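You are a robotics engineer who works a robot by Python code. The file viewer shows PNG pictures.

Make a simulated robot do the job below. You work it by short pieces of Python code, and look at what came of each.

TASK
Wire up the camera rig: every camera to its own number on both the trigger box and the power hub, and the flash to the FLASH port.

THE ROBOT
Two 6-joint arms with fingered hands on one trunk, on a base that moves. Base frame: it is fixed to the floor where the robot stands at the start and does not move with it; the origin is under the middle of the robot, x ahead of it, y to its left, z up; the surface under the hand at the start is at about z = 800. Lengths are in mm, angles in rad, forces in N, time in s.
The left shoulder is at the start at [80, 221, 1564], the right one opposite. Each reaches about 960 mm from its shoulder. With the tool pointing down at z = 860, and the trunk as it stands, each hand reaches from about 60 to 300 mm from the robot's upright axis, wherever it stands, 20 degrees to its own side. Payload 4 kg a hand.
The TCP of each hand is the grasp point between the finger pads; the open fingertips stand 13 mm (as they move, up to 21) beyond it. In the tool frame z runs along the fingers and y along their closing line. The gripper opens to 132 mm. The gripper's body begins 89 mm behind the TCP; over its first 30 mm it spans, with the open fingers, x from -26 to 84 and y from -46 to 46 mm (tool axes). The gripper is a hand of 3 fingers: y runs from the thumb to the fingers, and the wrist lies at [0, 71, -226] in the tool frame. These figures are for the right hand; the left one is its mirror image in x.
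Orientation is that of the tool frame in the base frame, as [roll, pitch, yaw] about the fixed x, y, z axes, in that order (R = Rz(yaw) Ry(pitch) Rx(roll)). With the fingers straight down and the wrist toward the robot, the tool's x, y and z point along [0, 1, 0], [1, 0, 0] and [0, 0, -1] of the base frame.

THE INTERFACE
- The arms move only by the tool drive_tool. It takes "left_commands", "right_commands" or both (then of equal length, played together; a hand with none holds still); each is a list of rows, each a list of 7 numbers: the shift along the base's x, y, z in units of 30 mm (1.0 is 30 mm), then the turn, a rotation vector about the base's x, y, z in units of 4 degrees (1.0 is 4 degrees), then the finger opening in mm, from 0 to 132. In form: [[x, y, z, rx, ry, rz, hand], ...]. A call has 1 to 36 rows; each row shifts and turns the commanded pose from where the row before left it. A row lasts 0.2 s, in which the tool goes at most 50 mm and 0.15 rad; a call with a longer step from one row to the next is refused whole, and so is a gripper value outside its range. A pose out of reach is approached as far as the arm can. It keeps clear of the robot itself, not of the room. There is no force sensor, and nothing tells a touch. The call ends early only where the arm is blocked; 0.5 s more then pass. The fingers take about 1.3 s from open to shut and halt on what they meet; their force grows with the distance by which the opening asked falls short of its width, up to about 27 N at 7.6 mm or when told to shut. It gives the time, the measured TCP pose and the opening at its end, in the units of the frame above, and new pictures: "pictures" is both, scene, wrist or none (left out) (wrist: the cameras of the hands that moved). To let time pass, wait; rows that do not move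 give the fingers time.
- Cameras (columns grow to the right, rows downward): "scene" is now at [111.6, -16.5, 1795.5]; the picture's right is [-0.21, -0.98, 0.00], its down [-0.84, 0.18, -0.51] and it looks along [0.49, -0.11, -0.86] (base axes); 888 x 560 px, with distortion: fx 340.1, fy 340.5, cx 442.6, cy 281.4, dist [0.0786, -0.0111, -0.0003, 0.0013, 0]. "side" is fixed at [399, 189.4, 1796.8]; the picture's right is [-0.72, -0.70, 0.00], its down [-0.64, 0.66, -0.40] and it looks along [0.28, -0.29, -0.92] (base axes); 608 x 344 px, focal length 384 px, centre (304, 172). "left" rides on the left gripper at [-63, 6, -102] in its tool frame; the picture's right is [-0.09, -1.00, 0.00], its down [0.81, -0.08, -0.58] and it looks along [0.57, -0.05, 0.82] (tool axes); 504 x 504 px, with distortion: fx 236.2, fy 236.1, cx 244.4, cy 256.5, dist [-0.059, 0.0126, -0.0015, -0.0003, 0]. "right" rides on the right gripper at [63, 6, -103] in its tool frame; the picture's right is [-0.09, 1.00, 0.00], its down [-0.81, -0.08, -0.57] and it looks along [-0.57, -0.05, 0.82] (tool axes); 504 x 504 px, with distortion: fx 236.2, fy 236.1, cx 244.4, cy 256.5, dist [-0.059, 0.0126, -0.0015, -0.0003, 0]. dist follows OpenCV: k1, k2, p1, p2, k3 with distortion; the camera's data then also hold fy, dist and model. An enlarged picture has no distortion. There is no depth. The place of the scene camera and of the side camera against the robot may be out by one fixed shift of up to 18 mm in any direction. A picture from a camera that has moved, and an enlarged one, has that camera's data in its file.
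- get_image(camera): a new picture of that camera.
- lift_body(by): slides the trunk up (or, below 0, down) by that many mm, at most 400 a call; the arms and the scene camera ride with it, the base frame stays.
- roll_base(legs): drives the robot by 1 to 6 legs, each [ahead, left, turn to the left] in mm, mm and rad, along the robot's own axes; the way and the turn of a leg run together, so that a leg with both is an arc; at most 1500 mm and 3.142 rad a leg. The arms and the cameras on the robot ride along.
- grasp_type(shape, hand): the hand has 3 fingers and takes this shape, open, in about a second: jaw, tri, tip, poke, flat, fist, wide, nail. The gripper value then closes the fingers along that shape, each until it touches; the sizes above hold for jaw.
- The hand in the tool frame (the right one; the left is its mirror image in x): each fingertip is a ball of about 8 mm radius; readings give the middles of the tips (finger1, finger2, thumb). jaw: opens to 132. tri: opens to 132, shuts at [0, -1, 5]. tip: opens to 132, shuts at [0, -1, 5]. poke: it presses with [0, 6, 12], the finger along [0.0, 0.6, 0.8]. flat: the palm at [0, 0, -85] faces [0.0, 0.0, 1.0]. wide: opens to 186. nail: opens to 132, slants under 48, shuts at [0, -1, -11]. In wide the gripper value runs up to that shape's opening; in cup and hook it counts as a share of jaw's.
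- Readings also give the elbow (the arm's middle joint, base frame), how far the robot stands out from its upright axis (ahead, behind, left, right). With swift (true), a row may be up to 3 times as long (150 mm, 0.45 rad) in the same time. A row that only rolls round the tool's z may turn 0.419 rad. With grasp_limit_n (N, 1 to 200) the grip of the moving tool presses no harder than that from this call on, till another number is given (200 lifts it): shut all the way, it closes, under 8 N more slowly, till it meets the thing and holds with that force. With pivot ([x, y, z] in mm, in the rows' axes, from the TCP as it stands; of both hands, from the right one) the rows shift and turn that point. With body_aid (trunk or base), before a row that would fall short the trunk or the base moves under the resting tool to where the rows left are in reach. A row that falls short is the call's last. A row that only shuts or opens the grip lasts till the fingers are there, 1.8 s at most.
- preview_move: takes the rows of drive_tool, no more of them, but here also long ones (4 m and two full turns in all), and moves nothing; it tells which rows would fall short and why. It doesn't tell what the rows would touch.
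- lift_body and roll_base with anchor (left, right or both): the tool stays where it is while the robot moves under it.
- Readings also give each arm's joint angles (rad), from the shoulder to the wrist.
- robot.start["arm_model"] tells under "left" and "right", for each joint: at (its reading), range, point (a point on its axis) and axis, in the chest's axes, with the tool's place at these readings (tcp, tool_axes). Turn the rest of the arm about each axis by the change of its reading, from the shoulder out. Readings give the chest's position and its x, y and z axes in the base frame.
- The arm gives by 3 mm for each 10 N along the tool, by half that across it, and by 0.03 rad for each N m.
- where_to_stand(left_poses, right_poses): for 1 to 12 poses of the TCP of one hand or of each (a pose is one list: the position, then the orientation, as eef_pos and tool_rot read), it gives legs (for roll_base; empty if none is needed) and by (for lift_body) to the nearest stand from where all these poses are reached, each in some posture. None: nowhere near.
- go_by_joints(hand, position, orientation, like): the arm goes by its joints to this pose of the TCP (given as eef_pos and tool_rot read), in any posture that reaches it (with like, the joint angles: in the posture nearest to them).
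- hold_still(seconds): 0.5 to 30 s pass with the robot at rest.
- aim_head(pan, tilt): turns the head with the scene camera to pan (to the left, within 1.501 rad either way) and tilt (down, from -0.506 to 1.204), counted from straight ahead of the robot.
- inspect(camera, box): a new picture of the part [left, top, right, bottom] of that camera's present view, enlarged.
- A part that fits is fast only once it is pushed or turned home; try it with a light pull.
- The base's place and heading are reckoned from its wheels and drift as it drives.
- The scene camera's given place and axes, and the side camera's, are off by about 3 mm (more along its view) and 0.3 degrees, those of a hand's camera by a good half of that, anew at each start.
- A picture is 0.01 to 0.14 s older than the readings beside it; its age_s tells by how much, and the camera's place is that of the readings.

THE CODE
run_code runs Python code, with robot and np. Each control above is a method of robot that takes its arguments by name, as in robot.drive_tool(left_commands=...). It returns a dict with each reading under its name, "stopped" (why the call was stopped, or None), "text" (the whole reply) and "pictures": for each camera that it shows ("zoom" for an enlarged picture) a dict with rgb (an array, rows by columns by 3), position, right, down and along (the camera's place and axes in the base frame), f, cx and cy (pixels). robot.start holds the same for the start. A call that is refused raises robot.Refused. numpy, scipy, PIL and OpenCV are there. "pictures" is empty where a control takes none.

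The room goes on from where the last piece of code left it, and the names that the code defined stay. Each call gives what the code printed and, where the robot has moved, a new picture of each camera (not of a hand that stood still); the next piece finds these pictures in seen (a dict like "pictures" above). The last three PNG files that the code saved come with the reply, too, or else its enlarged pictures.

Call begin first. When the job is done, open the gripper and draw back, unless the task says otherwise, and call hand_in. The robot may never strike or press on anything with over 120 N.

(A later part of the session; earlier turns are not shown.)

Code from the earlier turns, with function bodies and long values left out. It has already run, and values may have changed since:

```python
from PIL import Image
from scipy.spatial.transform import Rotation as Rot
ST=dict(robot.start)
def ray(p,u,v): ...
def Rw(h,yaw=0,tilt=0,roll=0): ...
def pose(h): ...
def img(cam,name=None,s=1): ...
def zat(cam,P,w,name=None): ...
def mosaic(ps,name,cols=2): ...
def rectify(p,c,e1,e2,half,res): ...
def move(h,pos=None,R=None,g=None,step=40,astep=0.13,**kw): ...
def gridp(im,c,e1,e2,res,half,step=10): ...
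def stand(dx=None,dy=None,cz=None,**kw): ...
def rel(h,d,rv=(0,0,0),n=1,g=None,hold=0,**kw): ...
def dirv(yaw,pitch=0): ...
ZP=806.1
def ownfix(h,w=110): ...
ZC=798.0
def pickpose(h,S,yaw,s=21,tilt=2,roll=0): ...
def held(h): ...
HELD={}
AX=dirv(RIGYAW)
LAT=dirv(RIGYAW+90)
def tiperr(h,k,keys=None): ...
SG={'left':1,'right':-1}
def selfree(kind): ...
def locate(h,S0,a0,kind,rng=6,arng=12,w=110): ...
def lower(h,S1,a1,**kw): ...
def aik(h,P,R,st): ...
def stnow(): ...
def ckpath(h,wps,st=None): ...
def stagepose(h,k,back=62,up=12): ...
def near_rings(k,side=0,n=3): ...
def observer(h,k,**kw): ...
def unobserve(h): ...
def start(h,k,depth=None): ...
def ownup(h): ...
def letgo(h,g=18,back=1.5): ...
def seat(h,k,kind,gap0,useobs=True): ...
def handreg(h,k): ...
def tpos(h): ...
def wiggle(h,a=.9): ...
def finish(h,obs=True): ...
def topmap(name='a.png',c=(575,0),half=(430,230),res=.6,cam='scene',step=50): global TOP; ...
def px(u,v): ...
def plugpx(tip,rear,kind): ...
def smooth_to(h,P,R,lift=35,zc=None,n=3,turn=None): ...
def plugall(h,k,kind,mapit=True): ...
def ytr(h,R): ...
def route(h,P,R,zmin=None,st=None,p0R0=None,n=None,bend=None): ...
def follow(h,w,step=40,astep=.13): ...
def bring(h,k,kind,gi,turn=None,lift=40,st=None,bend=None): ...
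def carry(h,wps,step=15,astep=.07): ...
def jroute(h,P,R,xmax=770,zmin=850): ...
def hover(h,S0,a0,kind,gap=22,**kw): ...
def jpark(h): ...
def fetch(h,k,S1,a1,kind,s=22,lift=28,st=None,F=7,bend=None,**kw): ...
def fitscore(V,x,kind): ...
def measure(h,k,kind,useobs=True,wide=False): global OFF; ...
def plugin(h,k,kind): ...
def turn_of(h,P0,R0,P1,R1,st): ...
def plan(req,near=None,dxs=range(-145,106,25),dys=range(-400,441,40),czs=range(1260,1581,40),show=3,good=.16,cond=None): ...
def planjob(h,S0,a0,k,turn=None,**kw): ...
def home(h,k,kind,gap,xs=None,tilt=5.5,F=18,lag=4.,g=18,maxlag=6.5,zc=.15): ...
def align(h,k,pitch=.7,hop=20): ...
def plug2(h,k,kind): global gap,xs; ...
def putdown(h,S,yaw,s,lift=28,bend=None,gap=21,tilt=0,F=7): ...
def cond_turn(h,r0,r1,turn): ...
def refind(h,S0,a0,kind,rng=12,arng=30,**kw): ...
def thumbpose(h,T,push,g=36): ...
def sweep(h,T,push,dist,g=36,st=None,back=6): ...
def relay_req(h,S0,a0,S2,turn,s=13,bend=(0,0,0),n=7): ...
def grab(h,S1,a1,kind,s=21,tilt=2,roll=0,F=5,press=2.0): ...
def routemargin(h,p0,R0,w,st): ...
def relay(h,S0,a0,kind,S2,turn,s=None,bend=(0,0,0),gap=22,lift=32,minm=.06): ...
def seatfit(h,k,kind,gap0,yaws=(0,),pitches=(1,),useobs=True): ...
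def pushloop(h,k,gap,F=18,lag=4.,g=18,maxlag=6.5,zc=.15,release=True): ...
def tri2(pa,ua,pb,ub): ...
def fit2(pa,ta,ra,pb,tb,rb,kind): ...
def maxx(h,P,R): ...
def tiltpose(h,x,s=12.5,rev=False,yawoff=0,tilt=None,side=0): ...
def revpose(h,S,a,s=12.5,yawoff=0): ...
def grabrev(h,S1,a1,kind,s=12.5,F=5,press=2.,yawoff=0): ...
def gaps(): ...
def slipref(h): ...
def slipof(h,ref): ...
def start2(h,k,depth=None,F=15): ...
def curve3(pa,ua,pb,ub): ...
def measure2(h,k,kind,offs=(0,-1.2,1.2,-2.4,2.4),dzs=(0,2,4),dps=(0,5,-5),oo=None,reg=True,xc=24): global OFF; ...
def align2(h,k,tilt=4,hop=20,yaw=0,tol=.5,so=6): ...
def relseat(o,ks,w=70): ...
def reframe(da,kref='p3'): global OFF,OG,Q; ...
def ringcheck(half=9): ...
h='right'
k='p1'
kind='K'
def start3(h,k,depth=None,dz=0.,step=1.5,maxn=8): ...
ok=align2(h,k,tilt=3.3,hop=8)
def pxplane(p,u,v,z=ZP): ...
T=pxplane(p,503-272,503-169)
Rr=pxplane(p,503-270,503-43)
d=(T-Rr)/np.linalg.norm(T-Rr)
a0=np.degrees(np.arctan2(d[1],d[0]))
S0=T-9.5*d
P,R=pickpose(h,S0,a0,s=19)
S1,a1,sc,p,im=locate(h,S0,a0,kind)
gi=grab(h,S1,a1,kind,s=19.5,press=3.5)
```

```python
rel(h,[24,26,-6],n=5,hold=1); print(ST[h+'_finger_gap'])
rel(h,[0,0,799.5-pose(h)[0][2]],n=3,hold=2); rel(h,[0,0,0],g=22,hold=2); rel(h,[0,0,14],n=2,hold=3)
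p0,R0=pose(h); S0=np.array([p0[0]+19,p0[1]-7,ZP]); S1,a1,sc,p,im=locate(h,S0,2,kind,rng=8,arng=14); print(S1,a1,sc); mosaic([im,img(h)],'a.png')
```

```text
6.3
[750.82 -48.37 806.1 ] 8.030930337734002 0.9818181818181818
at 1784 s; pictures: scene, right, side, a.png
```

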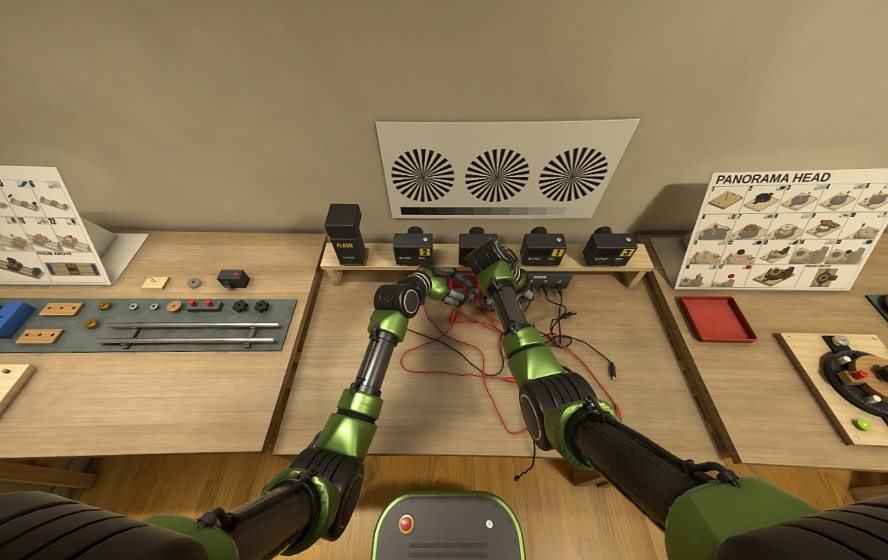

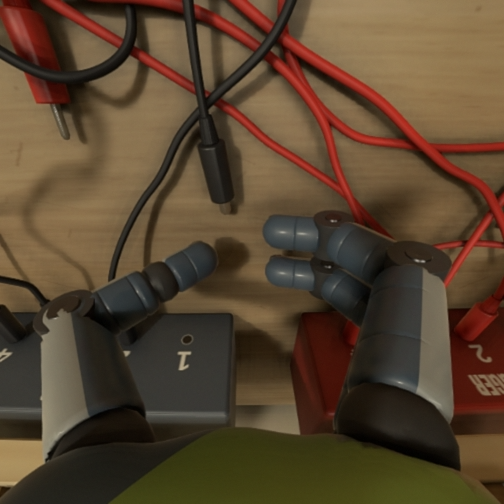

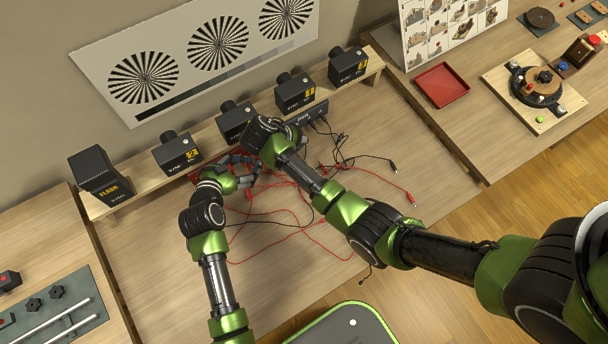

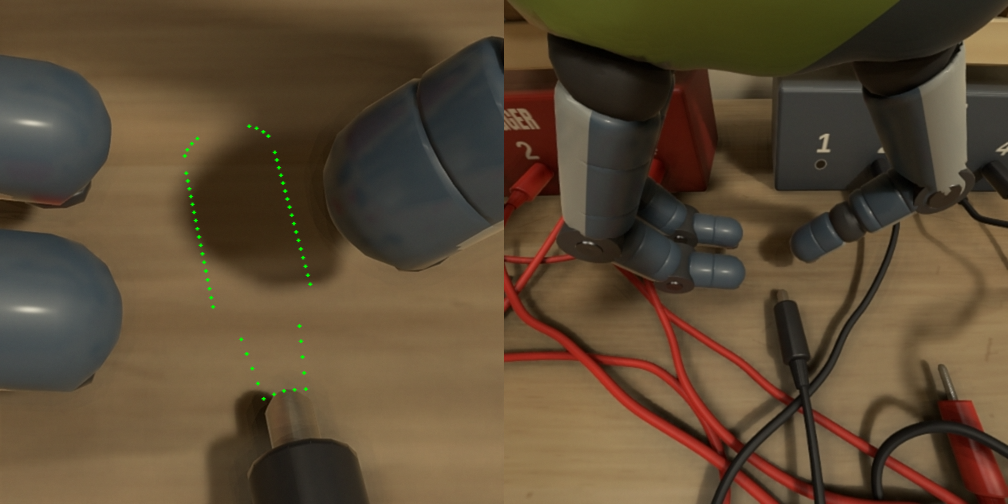

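```python
unobserve(h)
p=img(h); T=pxplane(p,503-228,503-213); Rr=pxplane(p,503-203,503-116); print(T,Rr,np.linalg.norm(T-Rr))
d=(T-Rr)/np.linalg.norm(T-Rr); a0=np.degrees(np.arctan2(d[1],d[0])); S0=T-9.5*d; print(S0,a0)
S1,a1,sc,p,im=locate(h,S0,a0,kind,w=200); print(S1,a1,sc)
c=S1-12*dirv(a1); p=zat(h,c,260); im=rectify(p,c,[0,-1,0],[-1,0,0],(70,60),.14); Image.fromarray(gridp(im,c,[0,-1,0],[-1,0,0],.14,(70,60),10)).save('a.png')
```

```text
[715.87 -52.14 806.1 ] [672.32 -59.39 806.1 ] 44.148687950629764
[706.5 -53.7 806.1] 9.451637803104902
[707.84 -54.67 806.1 ] 7.16997069245866 0.9636363636363636
at 1789 s; pictures: scene, left, side, a.png
```

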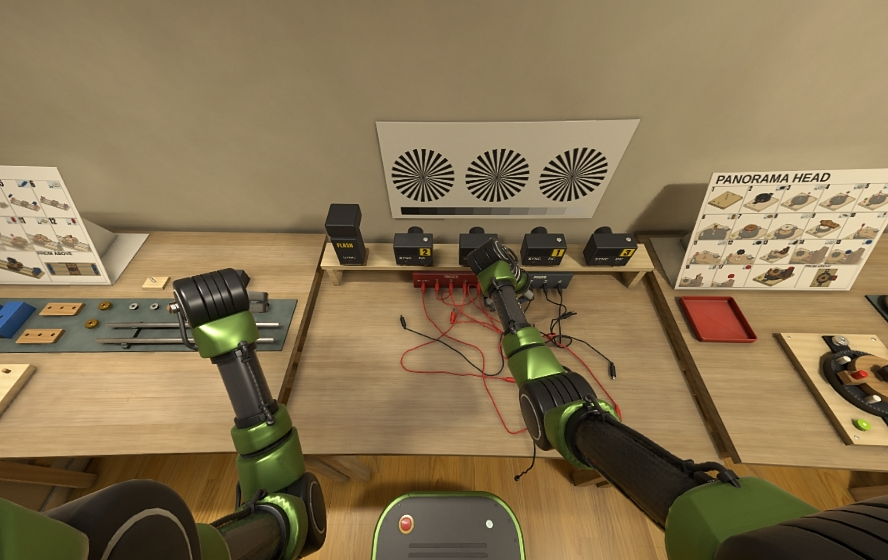

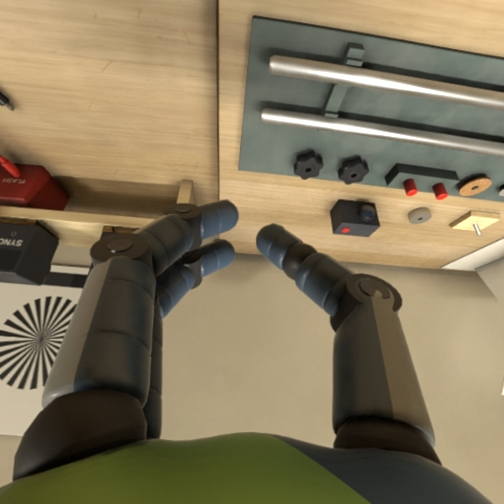

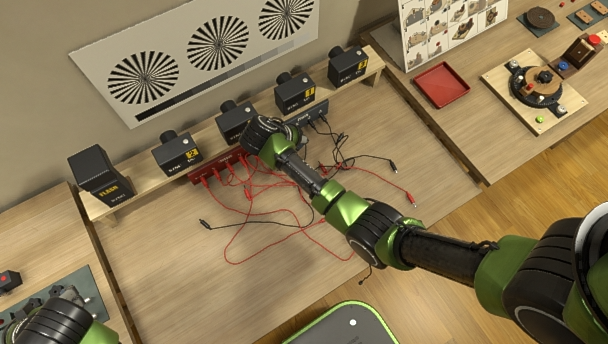

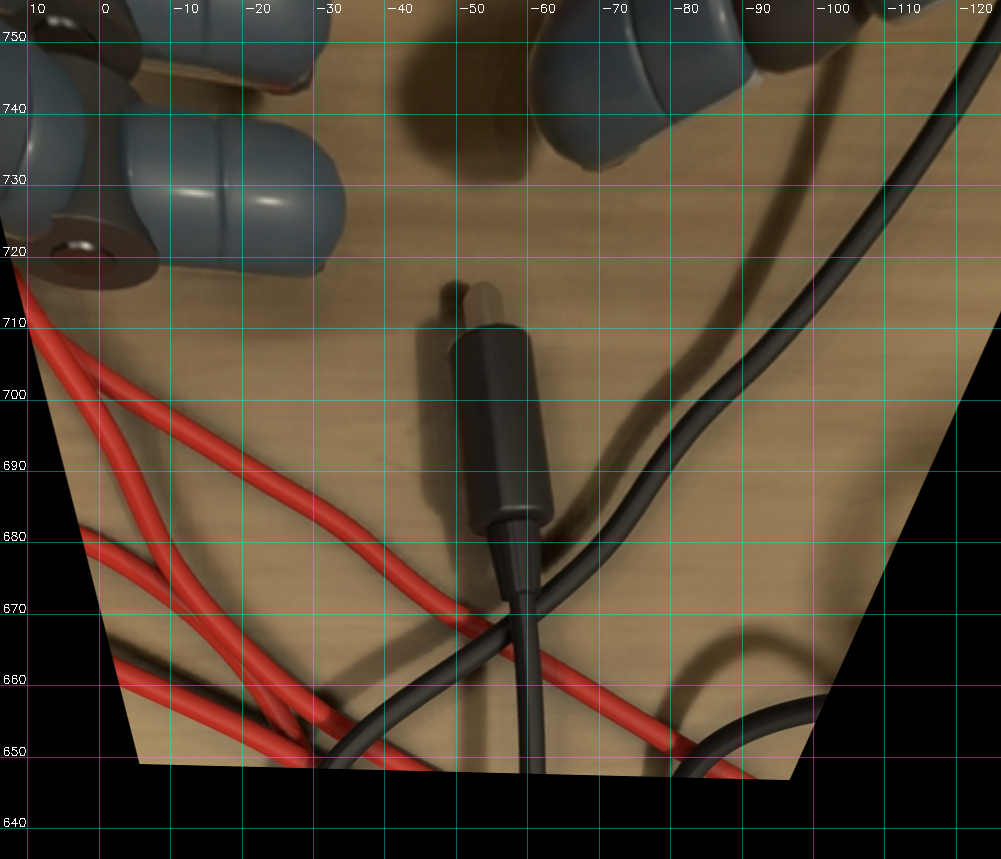

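```python
def gpose(h,S,a,s,yo=0,roll=0,tilt=0,side=0):
    c=np.array([S[0],S[1],0.])-s*dirv(a); R=Rw(h,a+yo,tilt,SG[h]*(1.5-roll)); P=c-R@[0,-.3,-7.5]+side*dirv(a+yo-90*SG[h]); P[2]=ZC+12*abs(np.sin(np.radians(tilt))); return P,R
def grab2(h,S1,a1,kind,s=12.5,F=5,press=3.,go=True,**kw):
    """roll>0 lifts the two-finger side; side>0 shifts the hand toward the two-finger side"""
    ims=[]; P,R=gpose(h,S1,a1,s,**kw)
    if go: move(h,P+[0,0,14],R,step=15); rel(h,[0,0,0],hold=2)
    for i in range(5):
        S2,a2,sc,p,im=locate(h,S1,a1,kind,2,6)
        if fitscore([(p,selfree(kind))],np.r_[S2,a2,0],kind)[0]<.3: print('weak edges'); 
        S1,a1=S2,a2; P,R=gpose(h,S1,a1,s,**kw); d=P-p['tp']
        rv=np.degrees(Rot.from_matrix(R@p['tR'].T).as_rotvec()); print('grab',S1,round(a1,1),round(sc,2),d)
        if i==0: ims.append(im)
        if i>0 and np.linalg.norm(d[:2])<1.1 and np.linalg.norm(rv)<2 or i==4: break
        rel(h,d+[0,0,7],rv,n=max(2,int(np.linalg.norm(rv)/6)+1),hold=3)
    rel(h,[d[0]*.7,d[1]*.7,d[2]-press],n=3,hold=3); print('down',pose(h)[0])
    rel(h,[0,0,0],g=0,grasp_limit_n=F,hold=1); ims.append(ownfix(h)); print('shut',pose(h)[0],ST[h+'_finger_gap'])
    rel(h,[0,0,16],n=3,hold=2); ims.append(ownfix(h)); print('gap',ST[h+'_finger_gap'])
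    return ims
print(ytr(h,gpose(h,S1,a1,10.5,yo=-8,roll=4.5)[1]))
rel(h,[0,0,6],g=18); gi=grab2(h,S1,a1,kind,s=10.5,yo=-8,roll=4.5); mosaic(gi,'a.png',3)
```

```text
(np.float64(-0.8300293075413397), np.float64(-0.0), np.float64(3.0000000000000044))
grab [707.02 -55.21 806.1 ] 6.7 0.95 [ -1.3    0.48 -13.71]
grab [707.36 -54.63 806.1 ] 6.6 0.73 [ 0.46  0.86 -8.  ]
down [698.62 -55.06 798.2 ]
shut [697.54 -54.81 796.8 ] 9.4
gap 8.5
at 1797 s; pictures: scene, right, side, a.png
```

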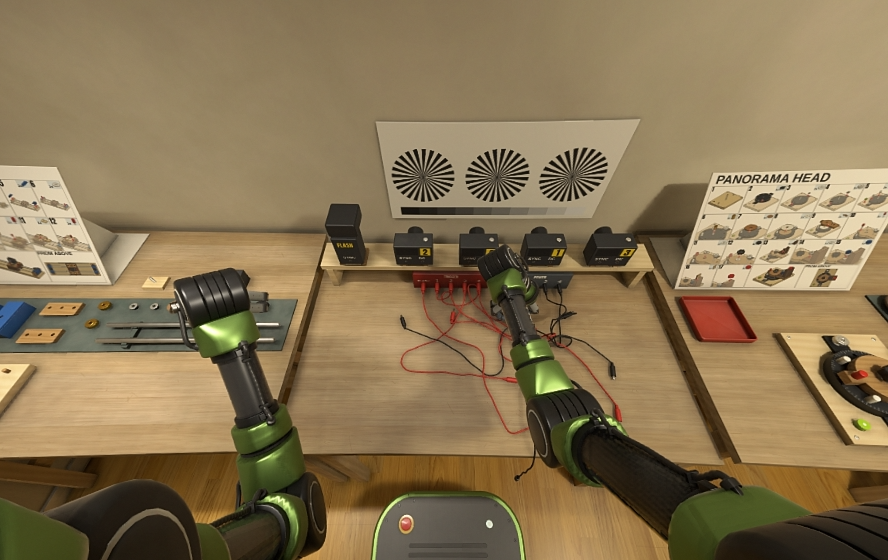

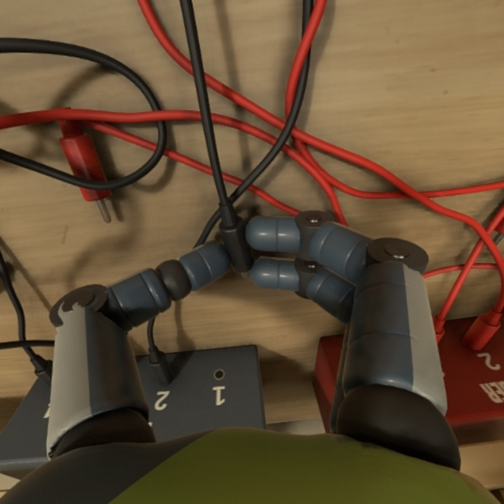

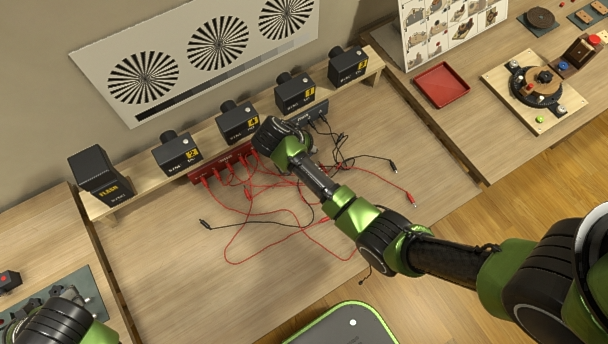

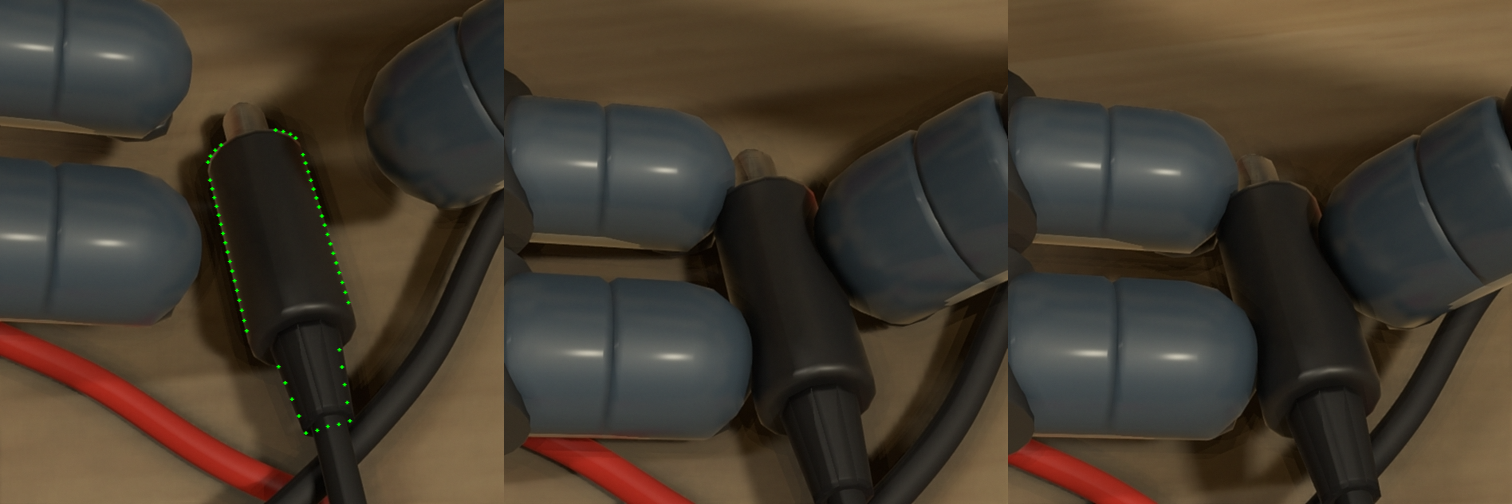

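```python
rel(h,[0,0,-16],n=3,hold=2); print(pose(h)[0]); rel(h,[0,0,0],g=16,hold=1); a=ownfix(h)
rel(h,[-4.5,-.5,0],[0,0,6],n=3,hold=2); b=ownfix(h); print(pose(h)[0])
rel(h,[0,0,0],g=0,grasp_limit_n=5,hold=1); print(pose(h)[0],ST[h+'_finger_gap']); rel(h,[0,0,16],n=3,hold=2); print(ST[h+'_finger_gap']); mosaic([a,b,ownfix(h)],'a.png',3)
```

```text
[696.1  -54.85 798.  ]
[695.05 -53.05 799.2 ]
[694.74 -55.59 798.  ] 9.7
8.5
at 1804 s; pictures: scene, right, side, a.png
```

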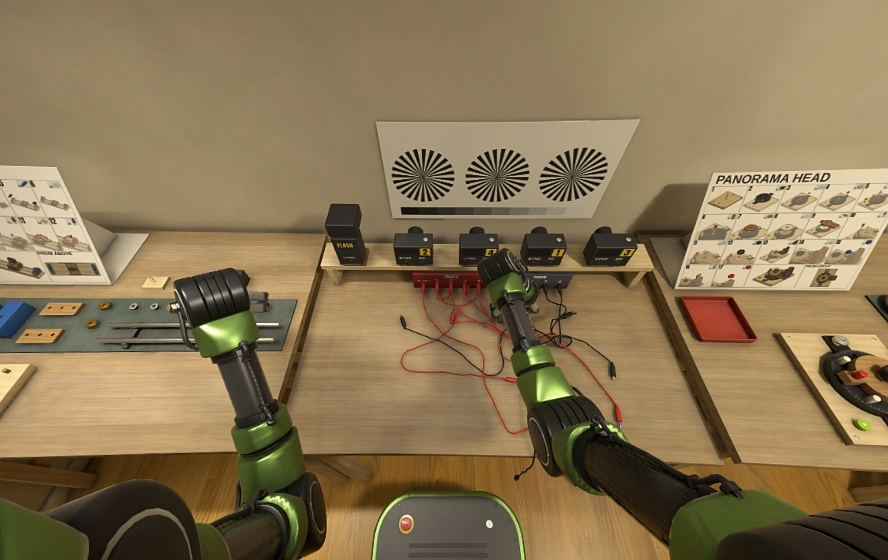

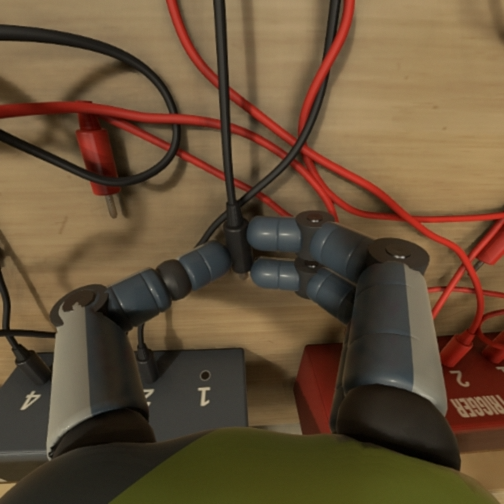

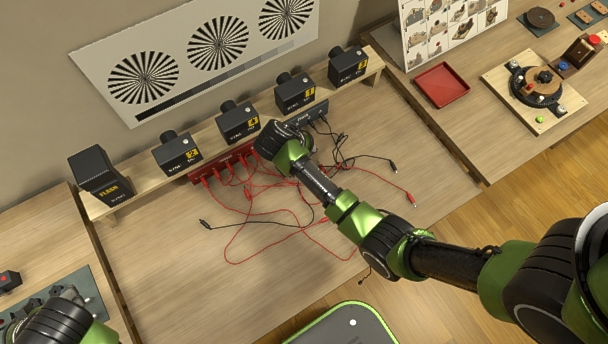

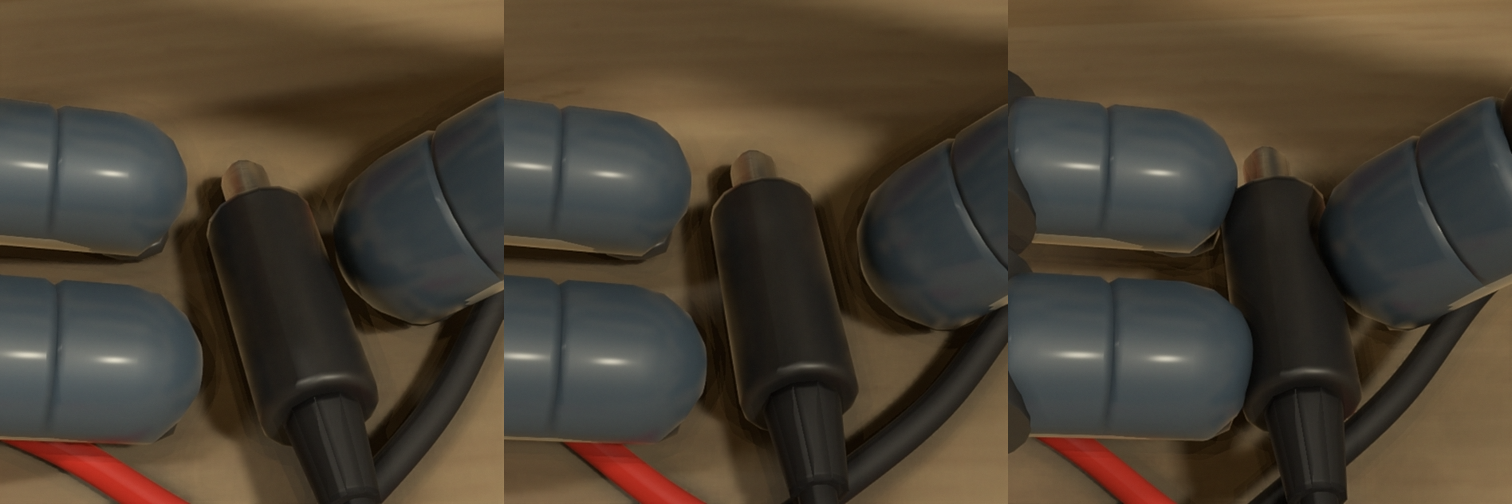

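```python
rel(h,[4,0,800.2-pose(h)[0][2]],n=3,hold=2); print(pose(h)[0]); rel(h,[0,0,0],g=16,hold=1); rel(h,[0,0,1.5],hold=1); a=ownfix(h)
rel(h,[-5.5,-.5,0],n=2,hold=2); b=ownfix(h); print(pose(h)[0])
rel(h,[0,0,795.3-pose(h)[0][2]],n=2,hold=2); print(pose(h)[0])
rel(h,[0,0,0],g=0,grasp_limit_n=5,hold=1); print(pose(h)[0],ST[h+'_finger_gap']); rel(h,[0,0,16],n=3,hold=2); print(ST[h+'_finger_gap']); mosaic([a,b,ownfix(h)],'a.png',3)
```

```text
[696.31 -56.55 800.3 ]
[690.18 -55.46 803.8 ]
[690.45 -55.71 797.5 ]
[692.93 -54.9  797.3 ] 9.6
8.5
at 1811 s; pictures: scene, side, a.png
```

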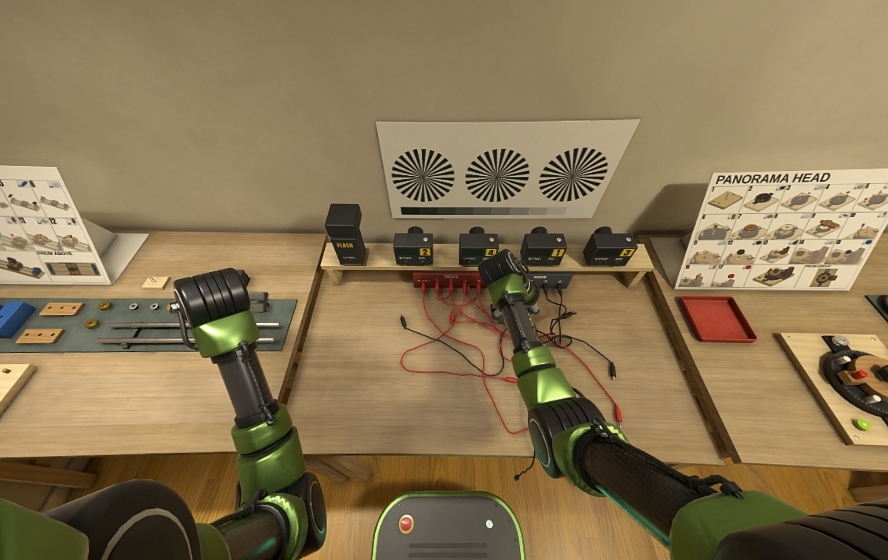

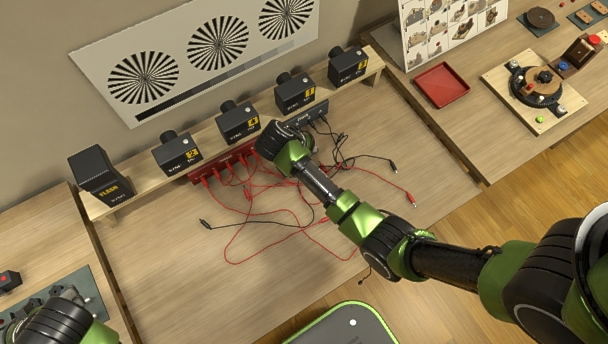

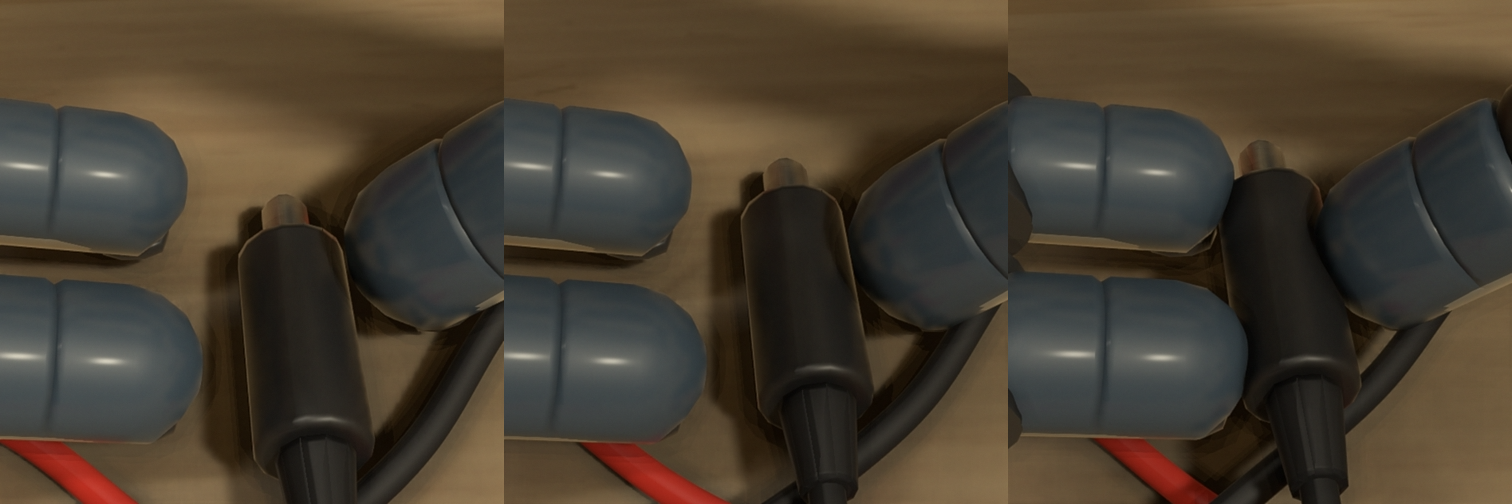

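```python
rel(h,[0,0,0],g=0,grasp_limit_n=6)
A=lambda x,y,z,yw,t,r=0:(np.array([x,y,float(z)]),Rw(h,yw,t,r))
w1=[A(690,-50,850,3,8),A(670,10,910,10,22),A(630,90,1030,15,42)]
w2=[A(590,130,1150,10,60),A(590,135,1240,5,68),A(670,135,1275,0,62)]
w3=[A(680,170,1120,8,50),A(680,200,970,15,35),A(700,130,890,0,18),A(735,-40,845,-15,5)]
for w in (w1,w1+w2,w1+w2+w3): print(ckpath(h,w))
print([float(round(aik(h,*a,stnow())[0],2)) for a in w1+w2+w3])
ims=[ownfix(h)]
if ckpath(h,w1)[0]>.03:
    ok=carry(h,w1,step=12); ims+=[ownfix(h),img(h)]; mosaic(ims,'a.png',3)
```

```text
(0.25, array([-0.66,  0.1 ,  0.  ,  2.15, -0.94, -1.76, -1.33]))
(0.08, array([-0.81,  0.59,  0.  ,  2.09, -1.4 , -1.9 , -1.41]))
(0.08, array([-0.24,  0.55,  0.  ,  1.09, -0.68, -1.88, -1.17]))
[0.25, 0.28, 0.25, 0.13, 0.08, 0.11, 0.15, 0.24, 0.11, 0.12]
carried to [ 630.62   91.94 1030.  ] 8.5
at 1819 s; pictures: scene, right, side, a.png
```

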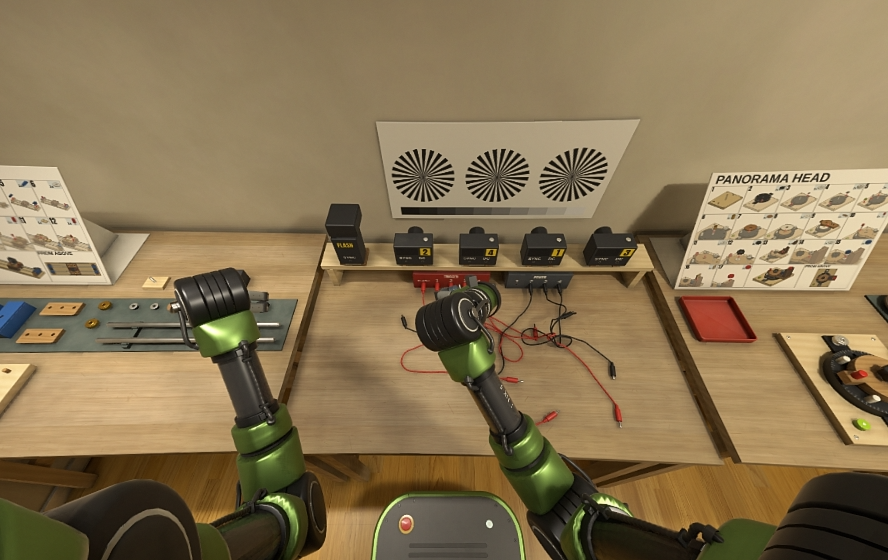

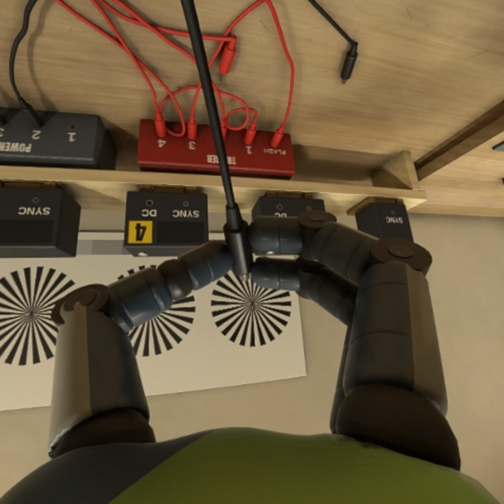

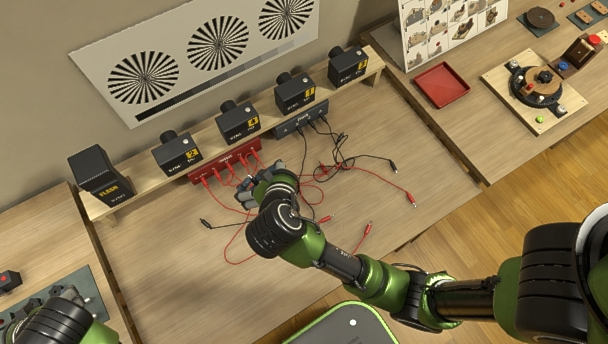

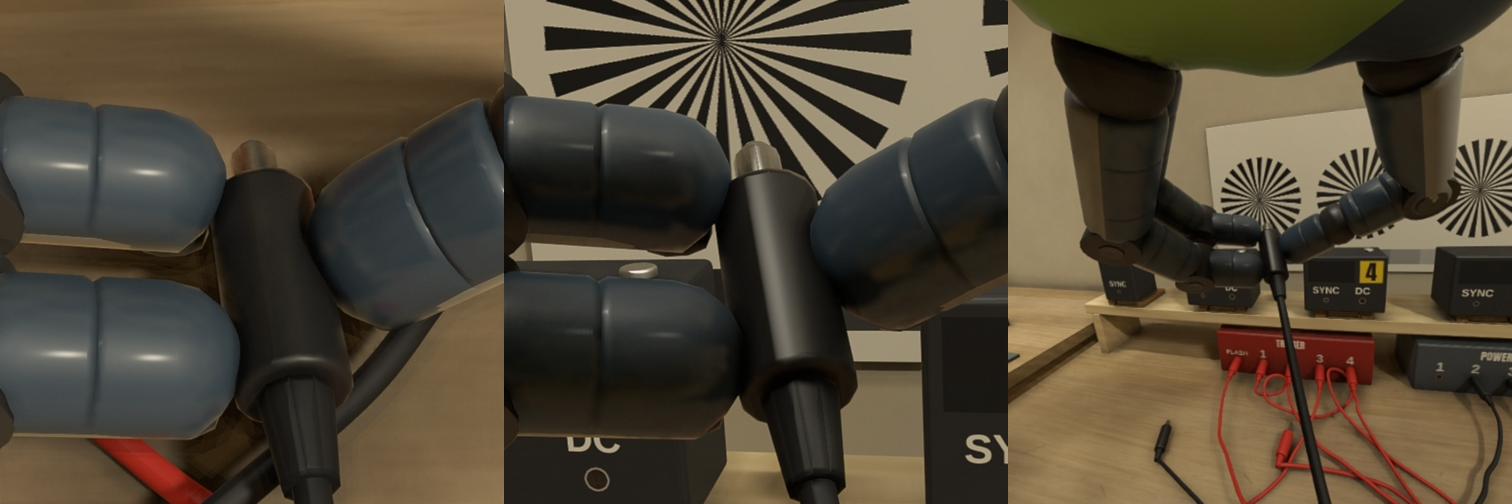

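```python
ok=carry(h,w2,step=10); ims=[ownfix(h),img(h)]; mosaic(ims,'a.png',2); print(ST['right_elbow'] if 'right_elbow' in ST else [k_ for k_ in ST])
```

```text
carried to [ 669.96  135.04 1275.9 ] 8.5
[426.1, 76.0, 1091.5]
at 1828 s; pictures: scene, right, side, a.png
```

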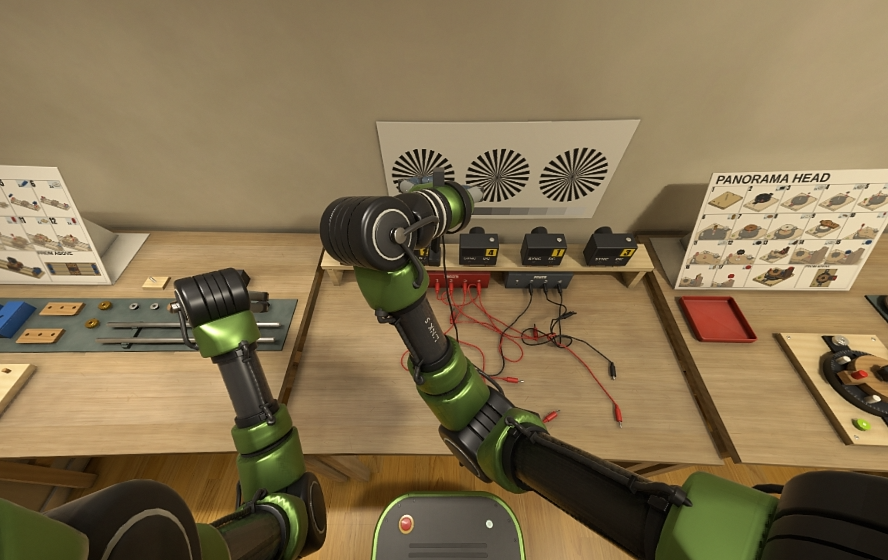

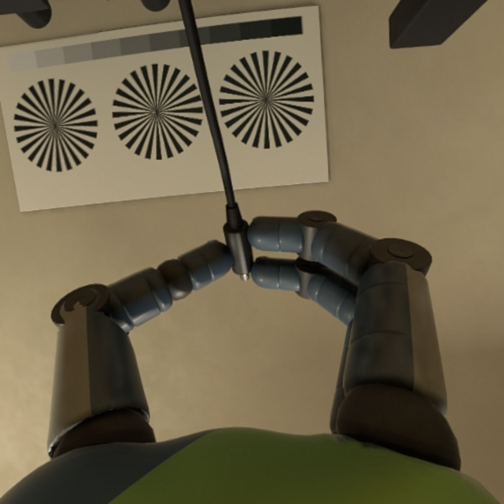

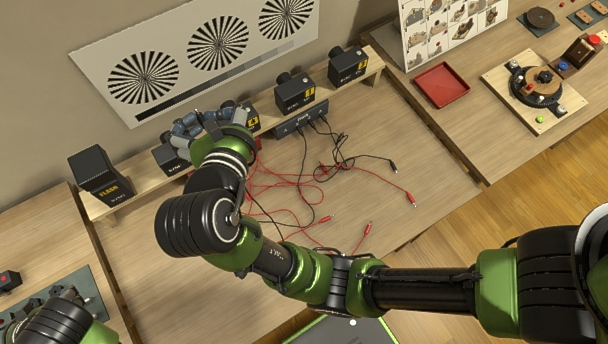

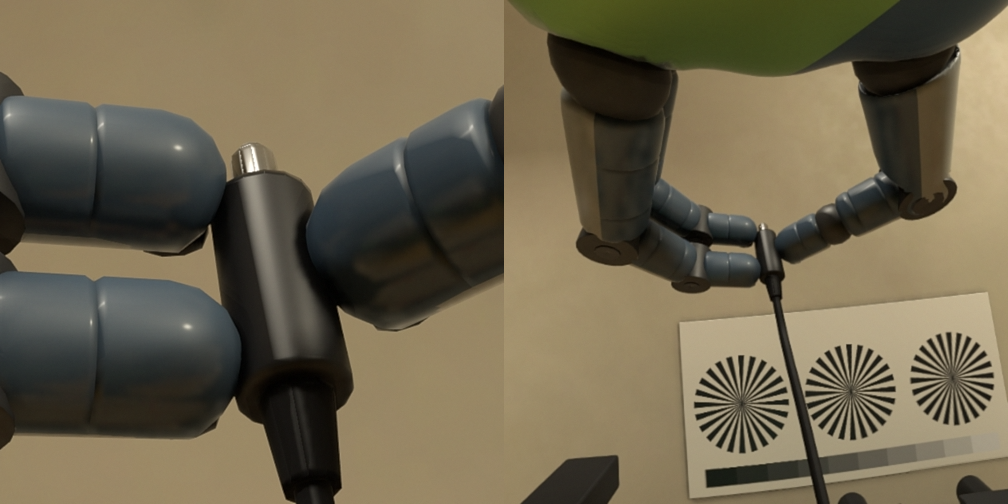

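```python
zat('side',[460,40,810],150,'a.png')
P,R=pose('left'); w=[(np.array([520.,440,1010]),Rw('left',-70,30))]; print(ckpath('left',w)); move('left',*w[0]); rel('left',[0,0,0],hold=1)
mosaic([img('left'),zat('left',[470,40,830],170)],'b.png')
```

```text
(0.0, array([ 0.66, -0.04,  0.  ,  2.35,  0.6 , -1.65, -3.  ]))
at 1832 s; pictures: scene, left, side, a.png, b.png
```

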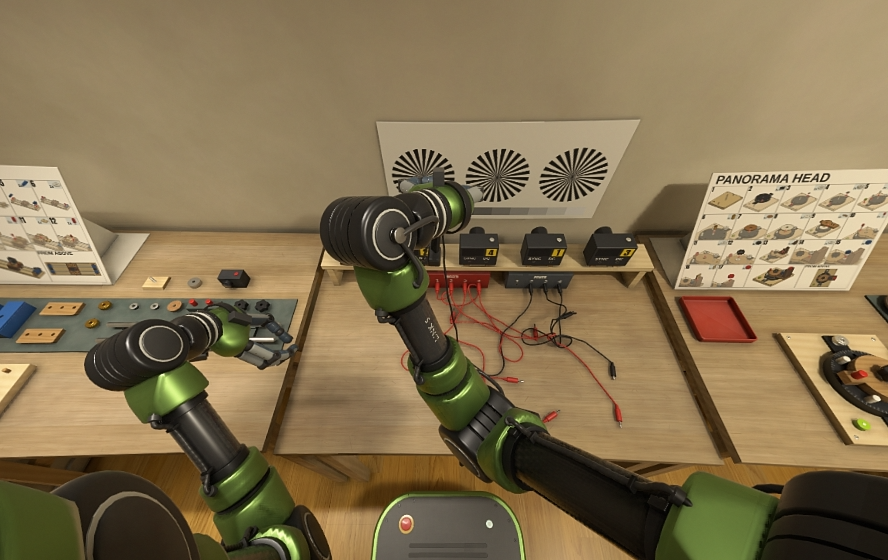

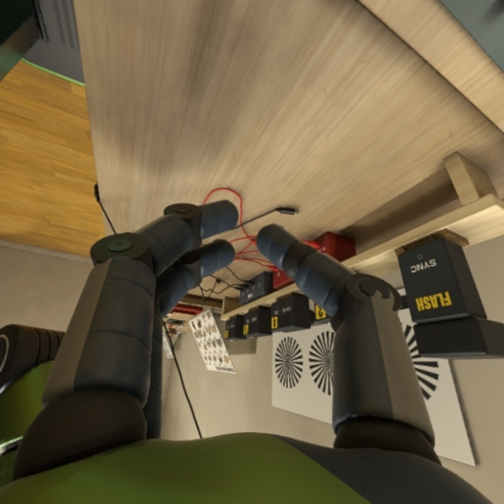

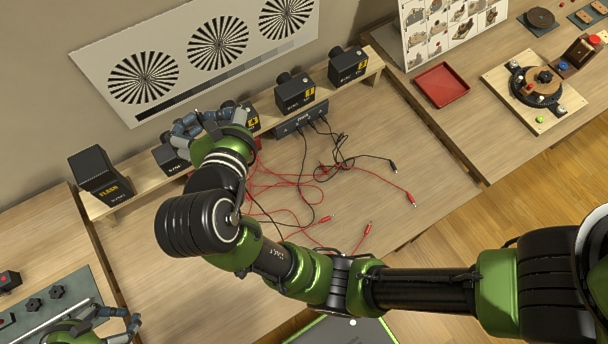

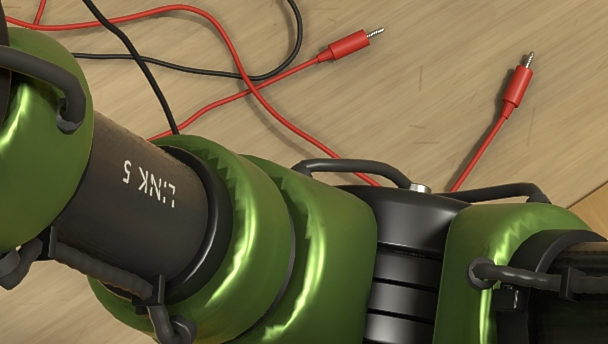

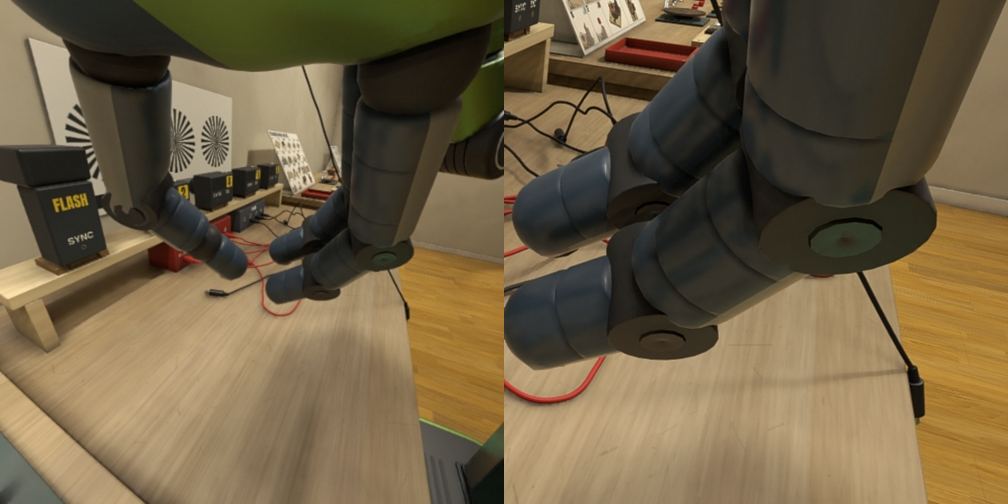

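```python
move('left',np.array([520.,440,1010]),Rw('left',-62,42))
w=[A(600,135,1320,0,66),A(590,135,1372,0,70)]; print(ckpath(h,w),[float(round(aik(h,*a,stnow())[0],2)) for a in w])
if ckpath(h,w)[0]>.01:
    ok=carry(h,w[:1],step=10); ok=ok and carry(h,w[1:],step=5); rel(h,[0,0,0],hold=3)
mosaic([ownfix(h),img('left'),zat('left',[420,110,820],170)],'a.png',3)
```

```text
(0.05, array([-1.  ,  0.7 ,  0.  ,  2.26, -1.68, -1.86, -1.62])) [0.09, 0.05]
carried to [ 598.09  135.19 1318.9 ] 8.5
carried to [ 590.74  134.12 1372.4 ] 8.5
at 1839 s; pictures: scene, right, left, side, a.png
```

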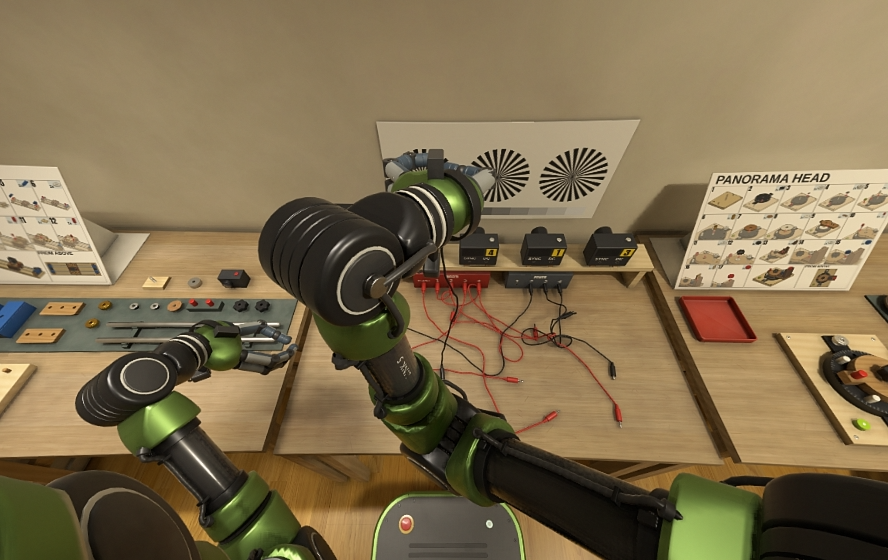

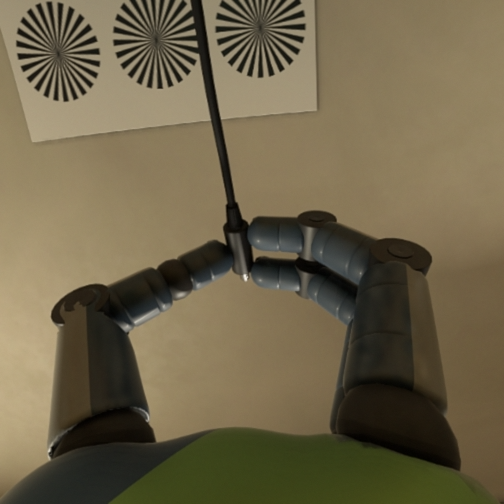

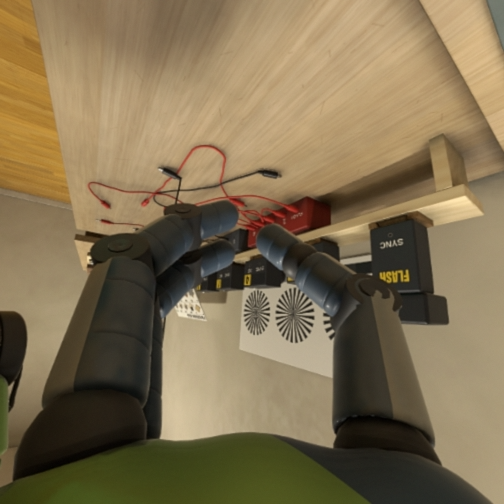

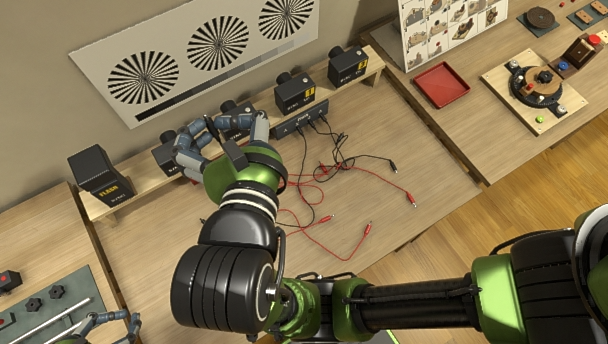

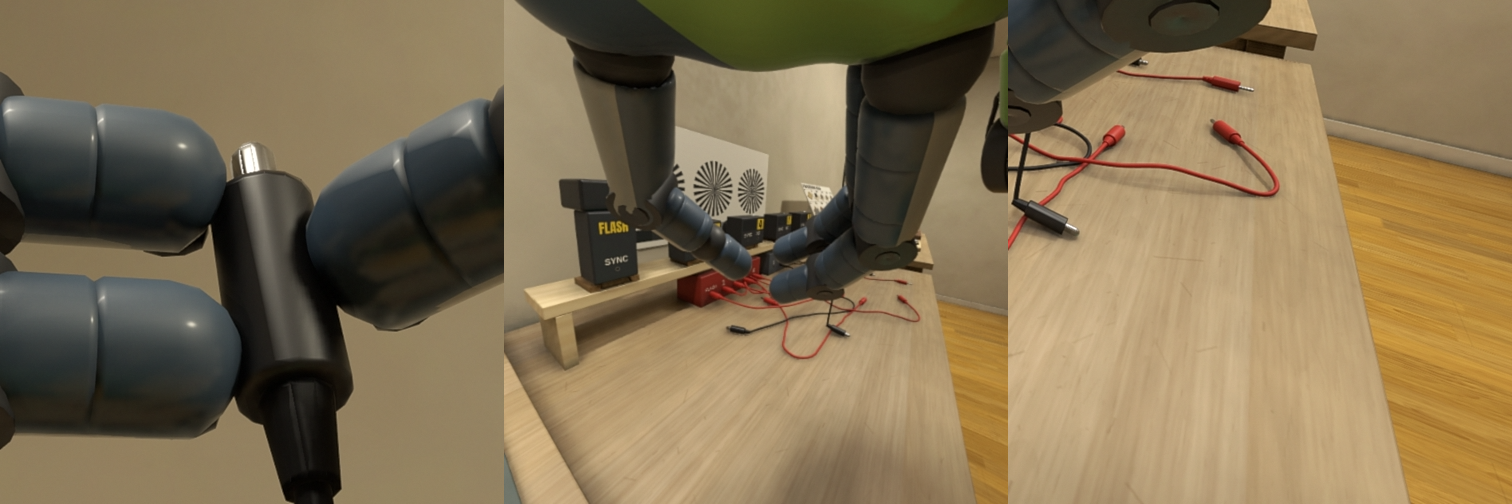

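```python
def bestR(h,P,yaws,tilts,st=None,rolls=(0,)):
    st=stnow() if st is None else st
    r=[(min(aik(h,np.array(P,float),Rw(h,y,t,ro),st)[0],.2),y,t,ro) for y in yaws for t in tilts for ro in rolls]; r.sort(key=lambda a:-a[0]); return [(round(float(a[0]),2),)+a[1:] for a in r[:4]]
for P in [(500,160,1392),(490,150,1345),(490,80,1270),(495,0,1170),(520,-60,1070),(580,-90,970),(660,-80,890),(735,-45,845)]:
    print(P,bestR(h,P,(-30,-15,0,15,30,45),(20,35,50,60,70,80)))
```

```text
(500, 160, 1392) [(-0.04, 30, 60, 0), (-0.08, 15, 50, 0), (-0.1, 0, 50, 0), (-0.11, 30, 50, 0)]
(490, 150, 1345) [(-0.09, 15, 50, 0), (-0.11, 30, 50, 0), (-0.12, 0, 50, 0), (-0.13, 30, 60, 0)]
(490, 80, 1270) [(-0.09, 0, 60, 0), (-0.1, -15, 60, 0), (-0.1, 0, 50, 0), (-0.11, -30, 80, 0)]
(495, 0, 1170) [(-0.04, -15, 80, 0), (-0.06, -15, 70, 0), (-0.11, 0, 80, 0), (-0.12, -15, 60, 0)]
(520, -60, 1070) [(-0.01, -15, 60, 0), (-0.05, -15, 50, 0), (-0.08, 0, 35, 0), (-0.09, -15, 70, 0)]
(580, -90, 970) [(0.2, 15, 20, 0), (0.17, 30, 20, 0), (0.16, 45, 20, 0), (0.09, 0, 35, 0)]
(660, -80, 890) [(0.2, -30, 60, 0), (0.2, -30, 70, 0), (0.2, -30, 80, 0), (0.2, -15, 35, 0)]
(735, -45, 845) [(0.2, -30, 50, 0), (0.2, -30, 60, 0), (0.2, -30, 70, 0), (0.2, -30, 80, 0)]
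at 1839 s; pictures: none, as the robot has not moved
```

```python
rel(h,[0,0,14],n=3); stand(-12,140); rel(h,[0,0,0],hold=5); print(pose(h)[0],ST[h+'_finger_gap'])
move('left',np.array([450.,470,1010]),Rw('left',-62,42))
mosaic([ownfix(h),img('left'),zat('left',[480,150,820],170)],'a.png',3)
for P in [(480,150,1345),(480,80,1310),(490,0,1230),(520,-60,1120),(580,-90,1000),(660,-80,900),(735,-45,845)]:
    print(P,bestR(h,P,(-30,-15,0,15,30,45),(20,35,50,60,70,80)))
```

```text
base [ -8.3  140.55   0.  ] chest [  -3.51  141.2  1384.  ]
[ 482.88  159.18 1387.6 ] 8.5
(480, 150, 1345) [(0.06, 0, 70, 0), (0.05, 15, 60, 0), (0.04, -15, 70, 0), (0.03, 0, 80, 0)]
(480, 80, 1310) [(0.12, -15, 80, 0), (0.09, -15, 70, 0), (0.05, 0, 60, 0), (0.04, -30, 80, 0)]
(490, 0, 1230) [(0.07, -15, 80, 0), (0.07, -30, 80, 0), (0.06, -15, 70, 0), (0.02, -15, 60, 0)]
(520, -60, 1120) [(0.16, -30, 80, 0), (0.16, -15, 70, 0), (0.14, -15, 60, 0), (0.11, -15, 80, 0)]
(580, -90, 1000) [(0.2, -30, 70, 0), (0.2, -30, 80, 0), (0.2, -15, 50, 0), (0.2, -15, 60, 0)]
(660, -80, 900) [(0.2, -30, 50, 0), (0.2, -30, 60, 0), (0.2, -30, 70, 0), (0.2, -30, 80, 0)]
(735, -45, 845) [(0.2, -15, 35, 0), (0.2, -15, 50, 0), (0.2, -15, 60, 0), (0.2, -15, 70, 0)]
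at 1845 s; pictures: scene, right, left, side, a.png
```

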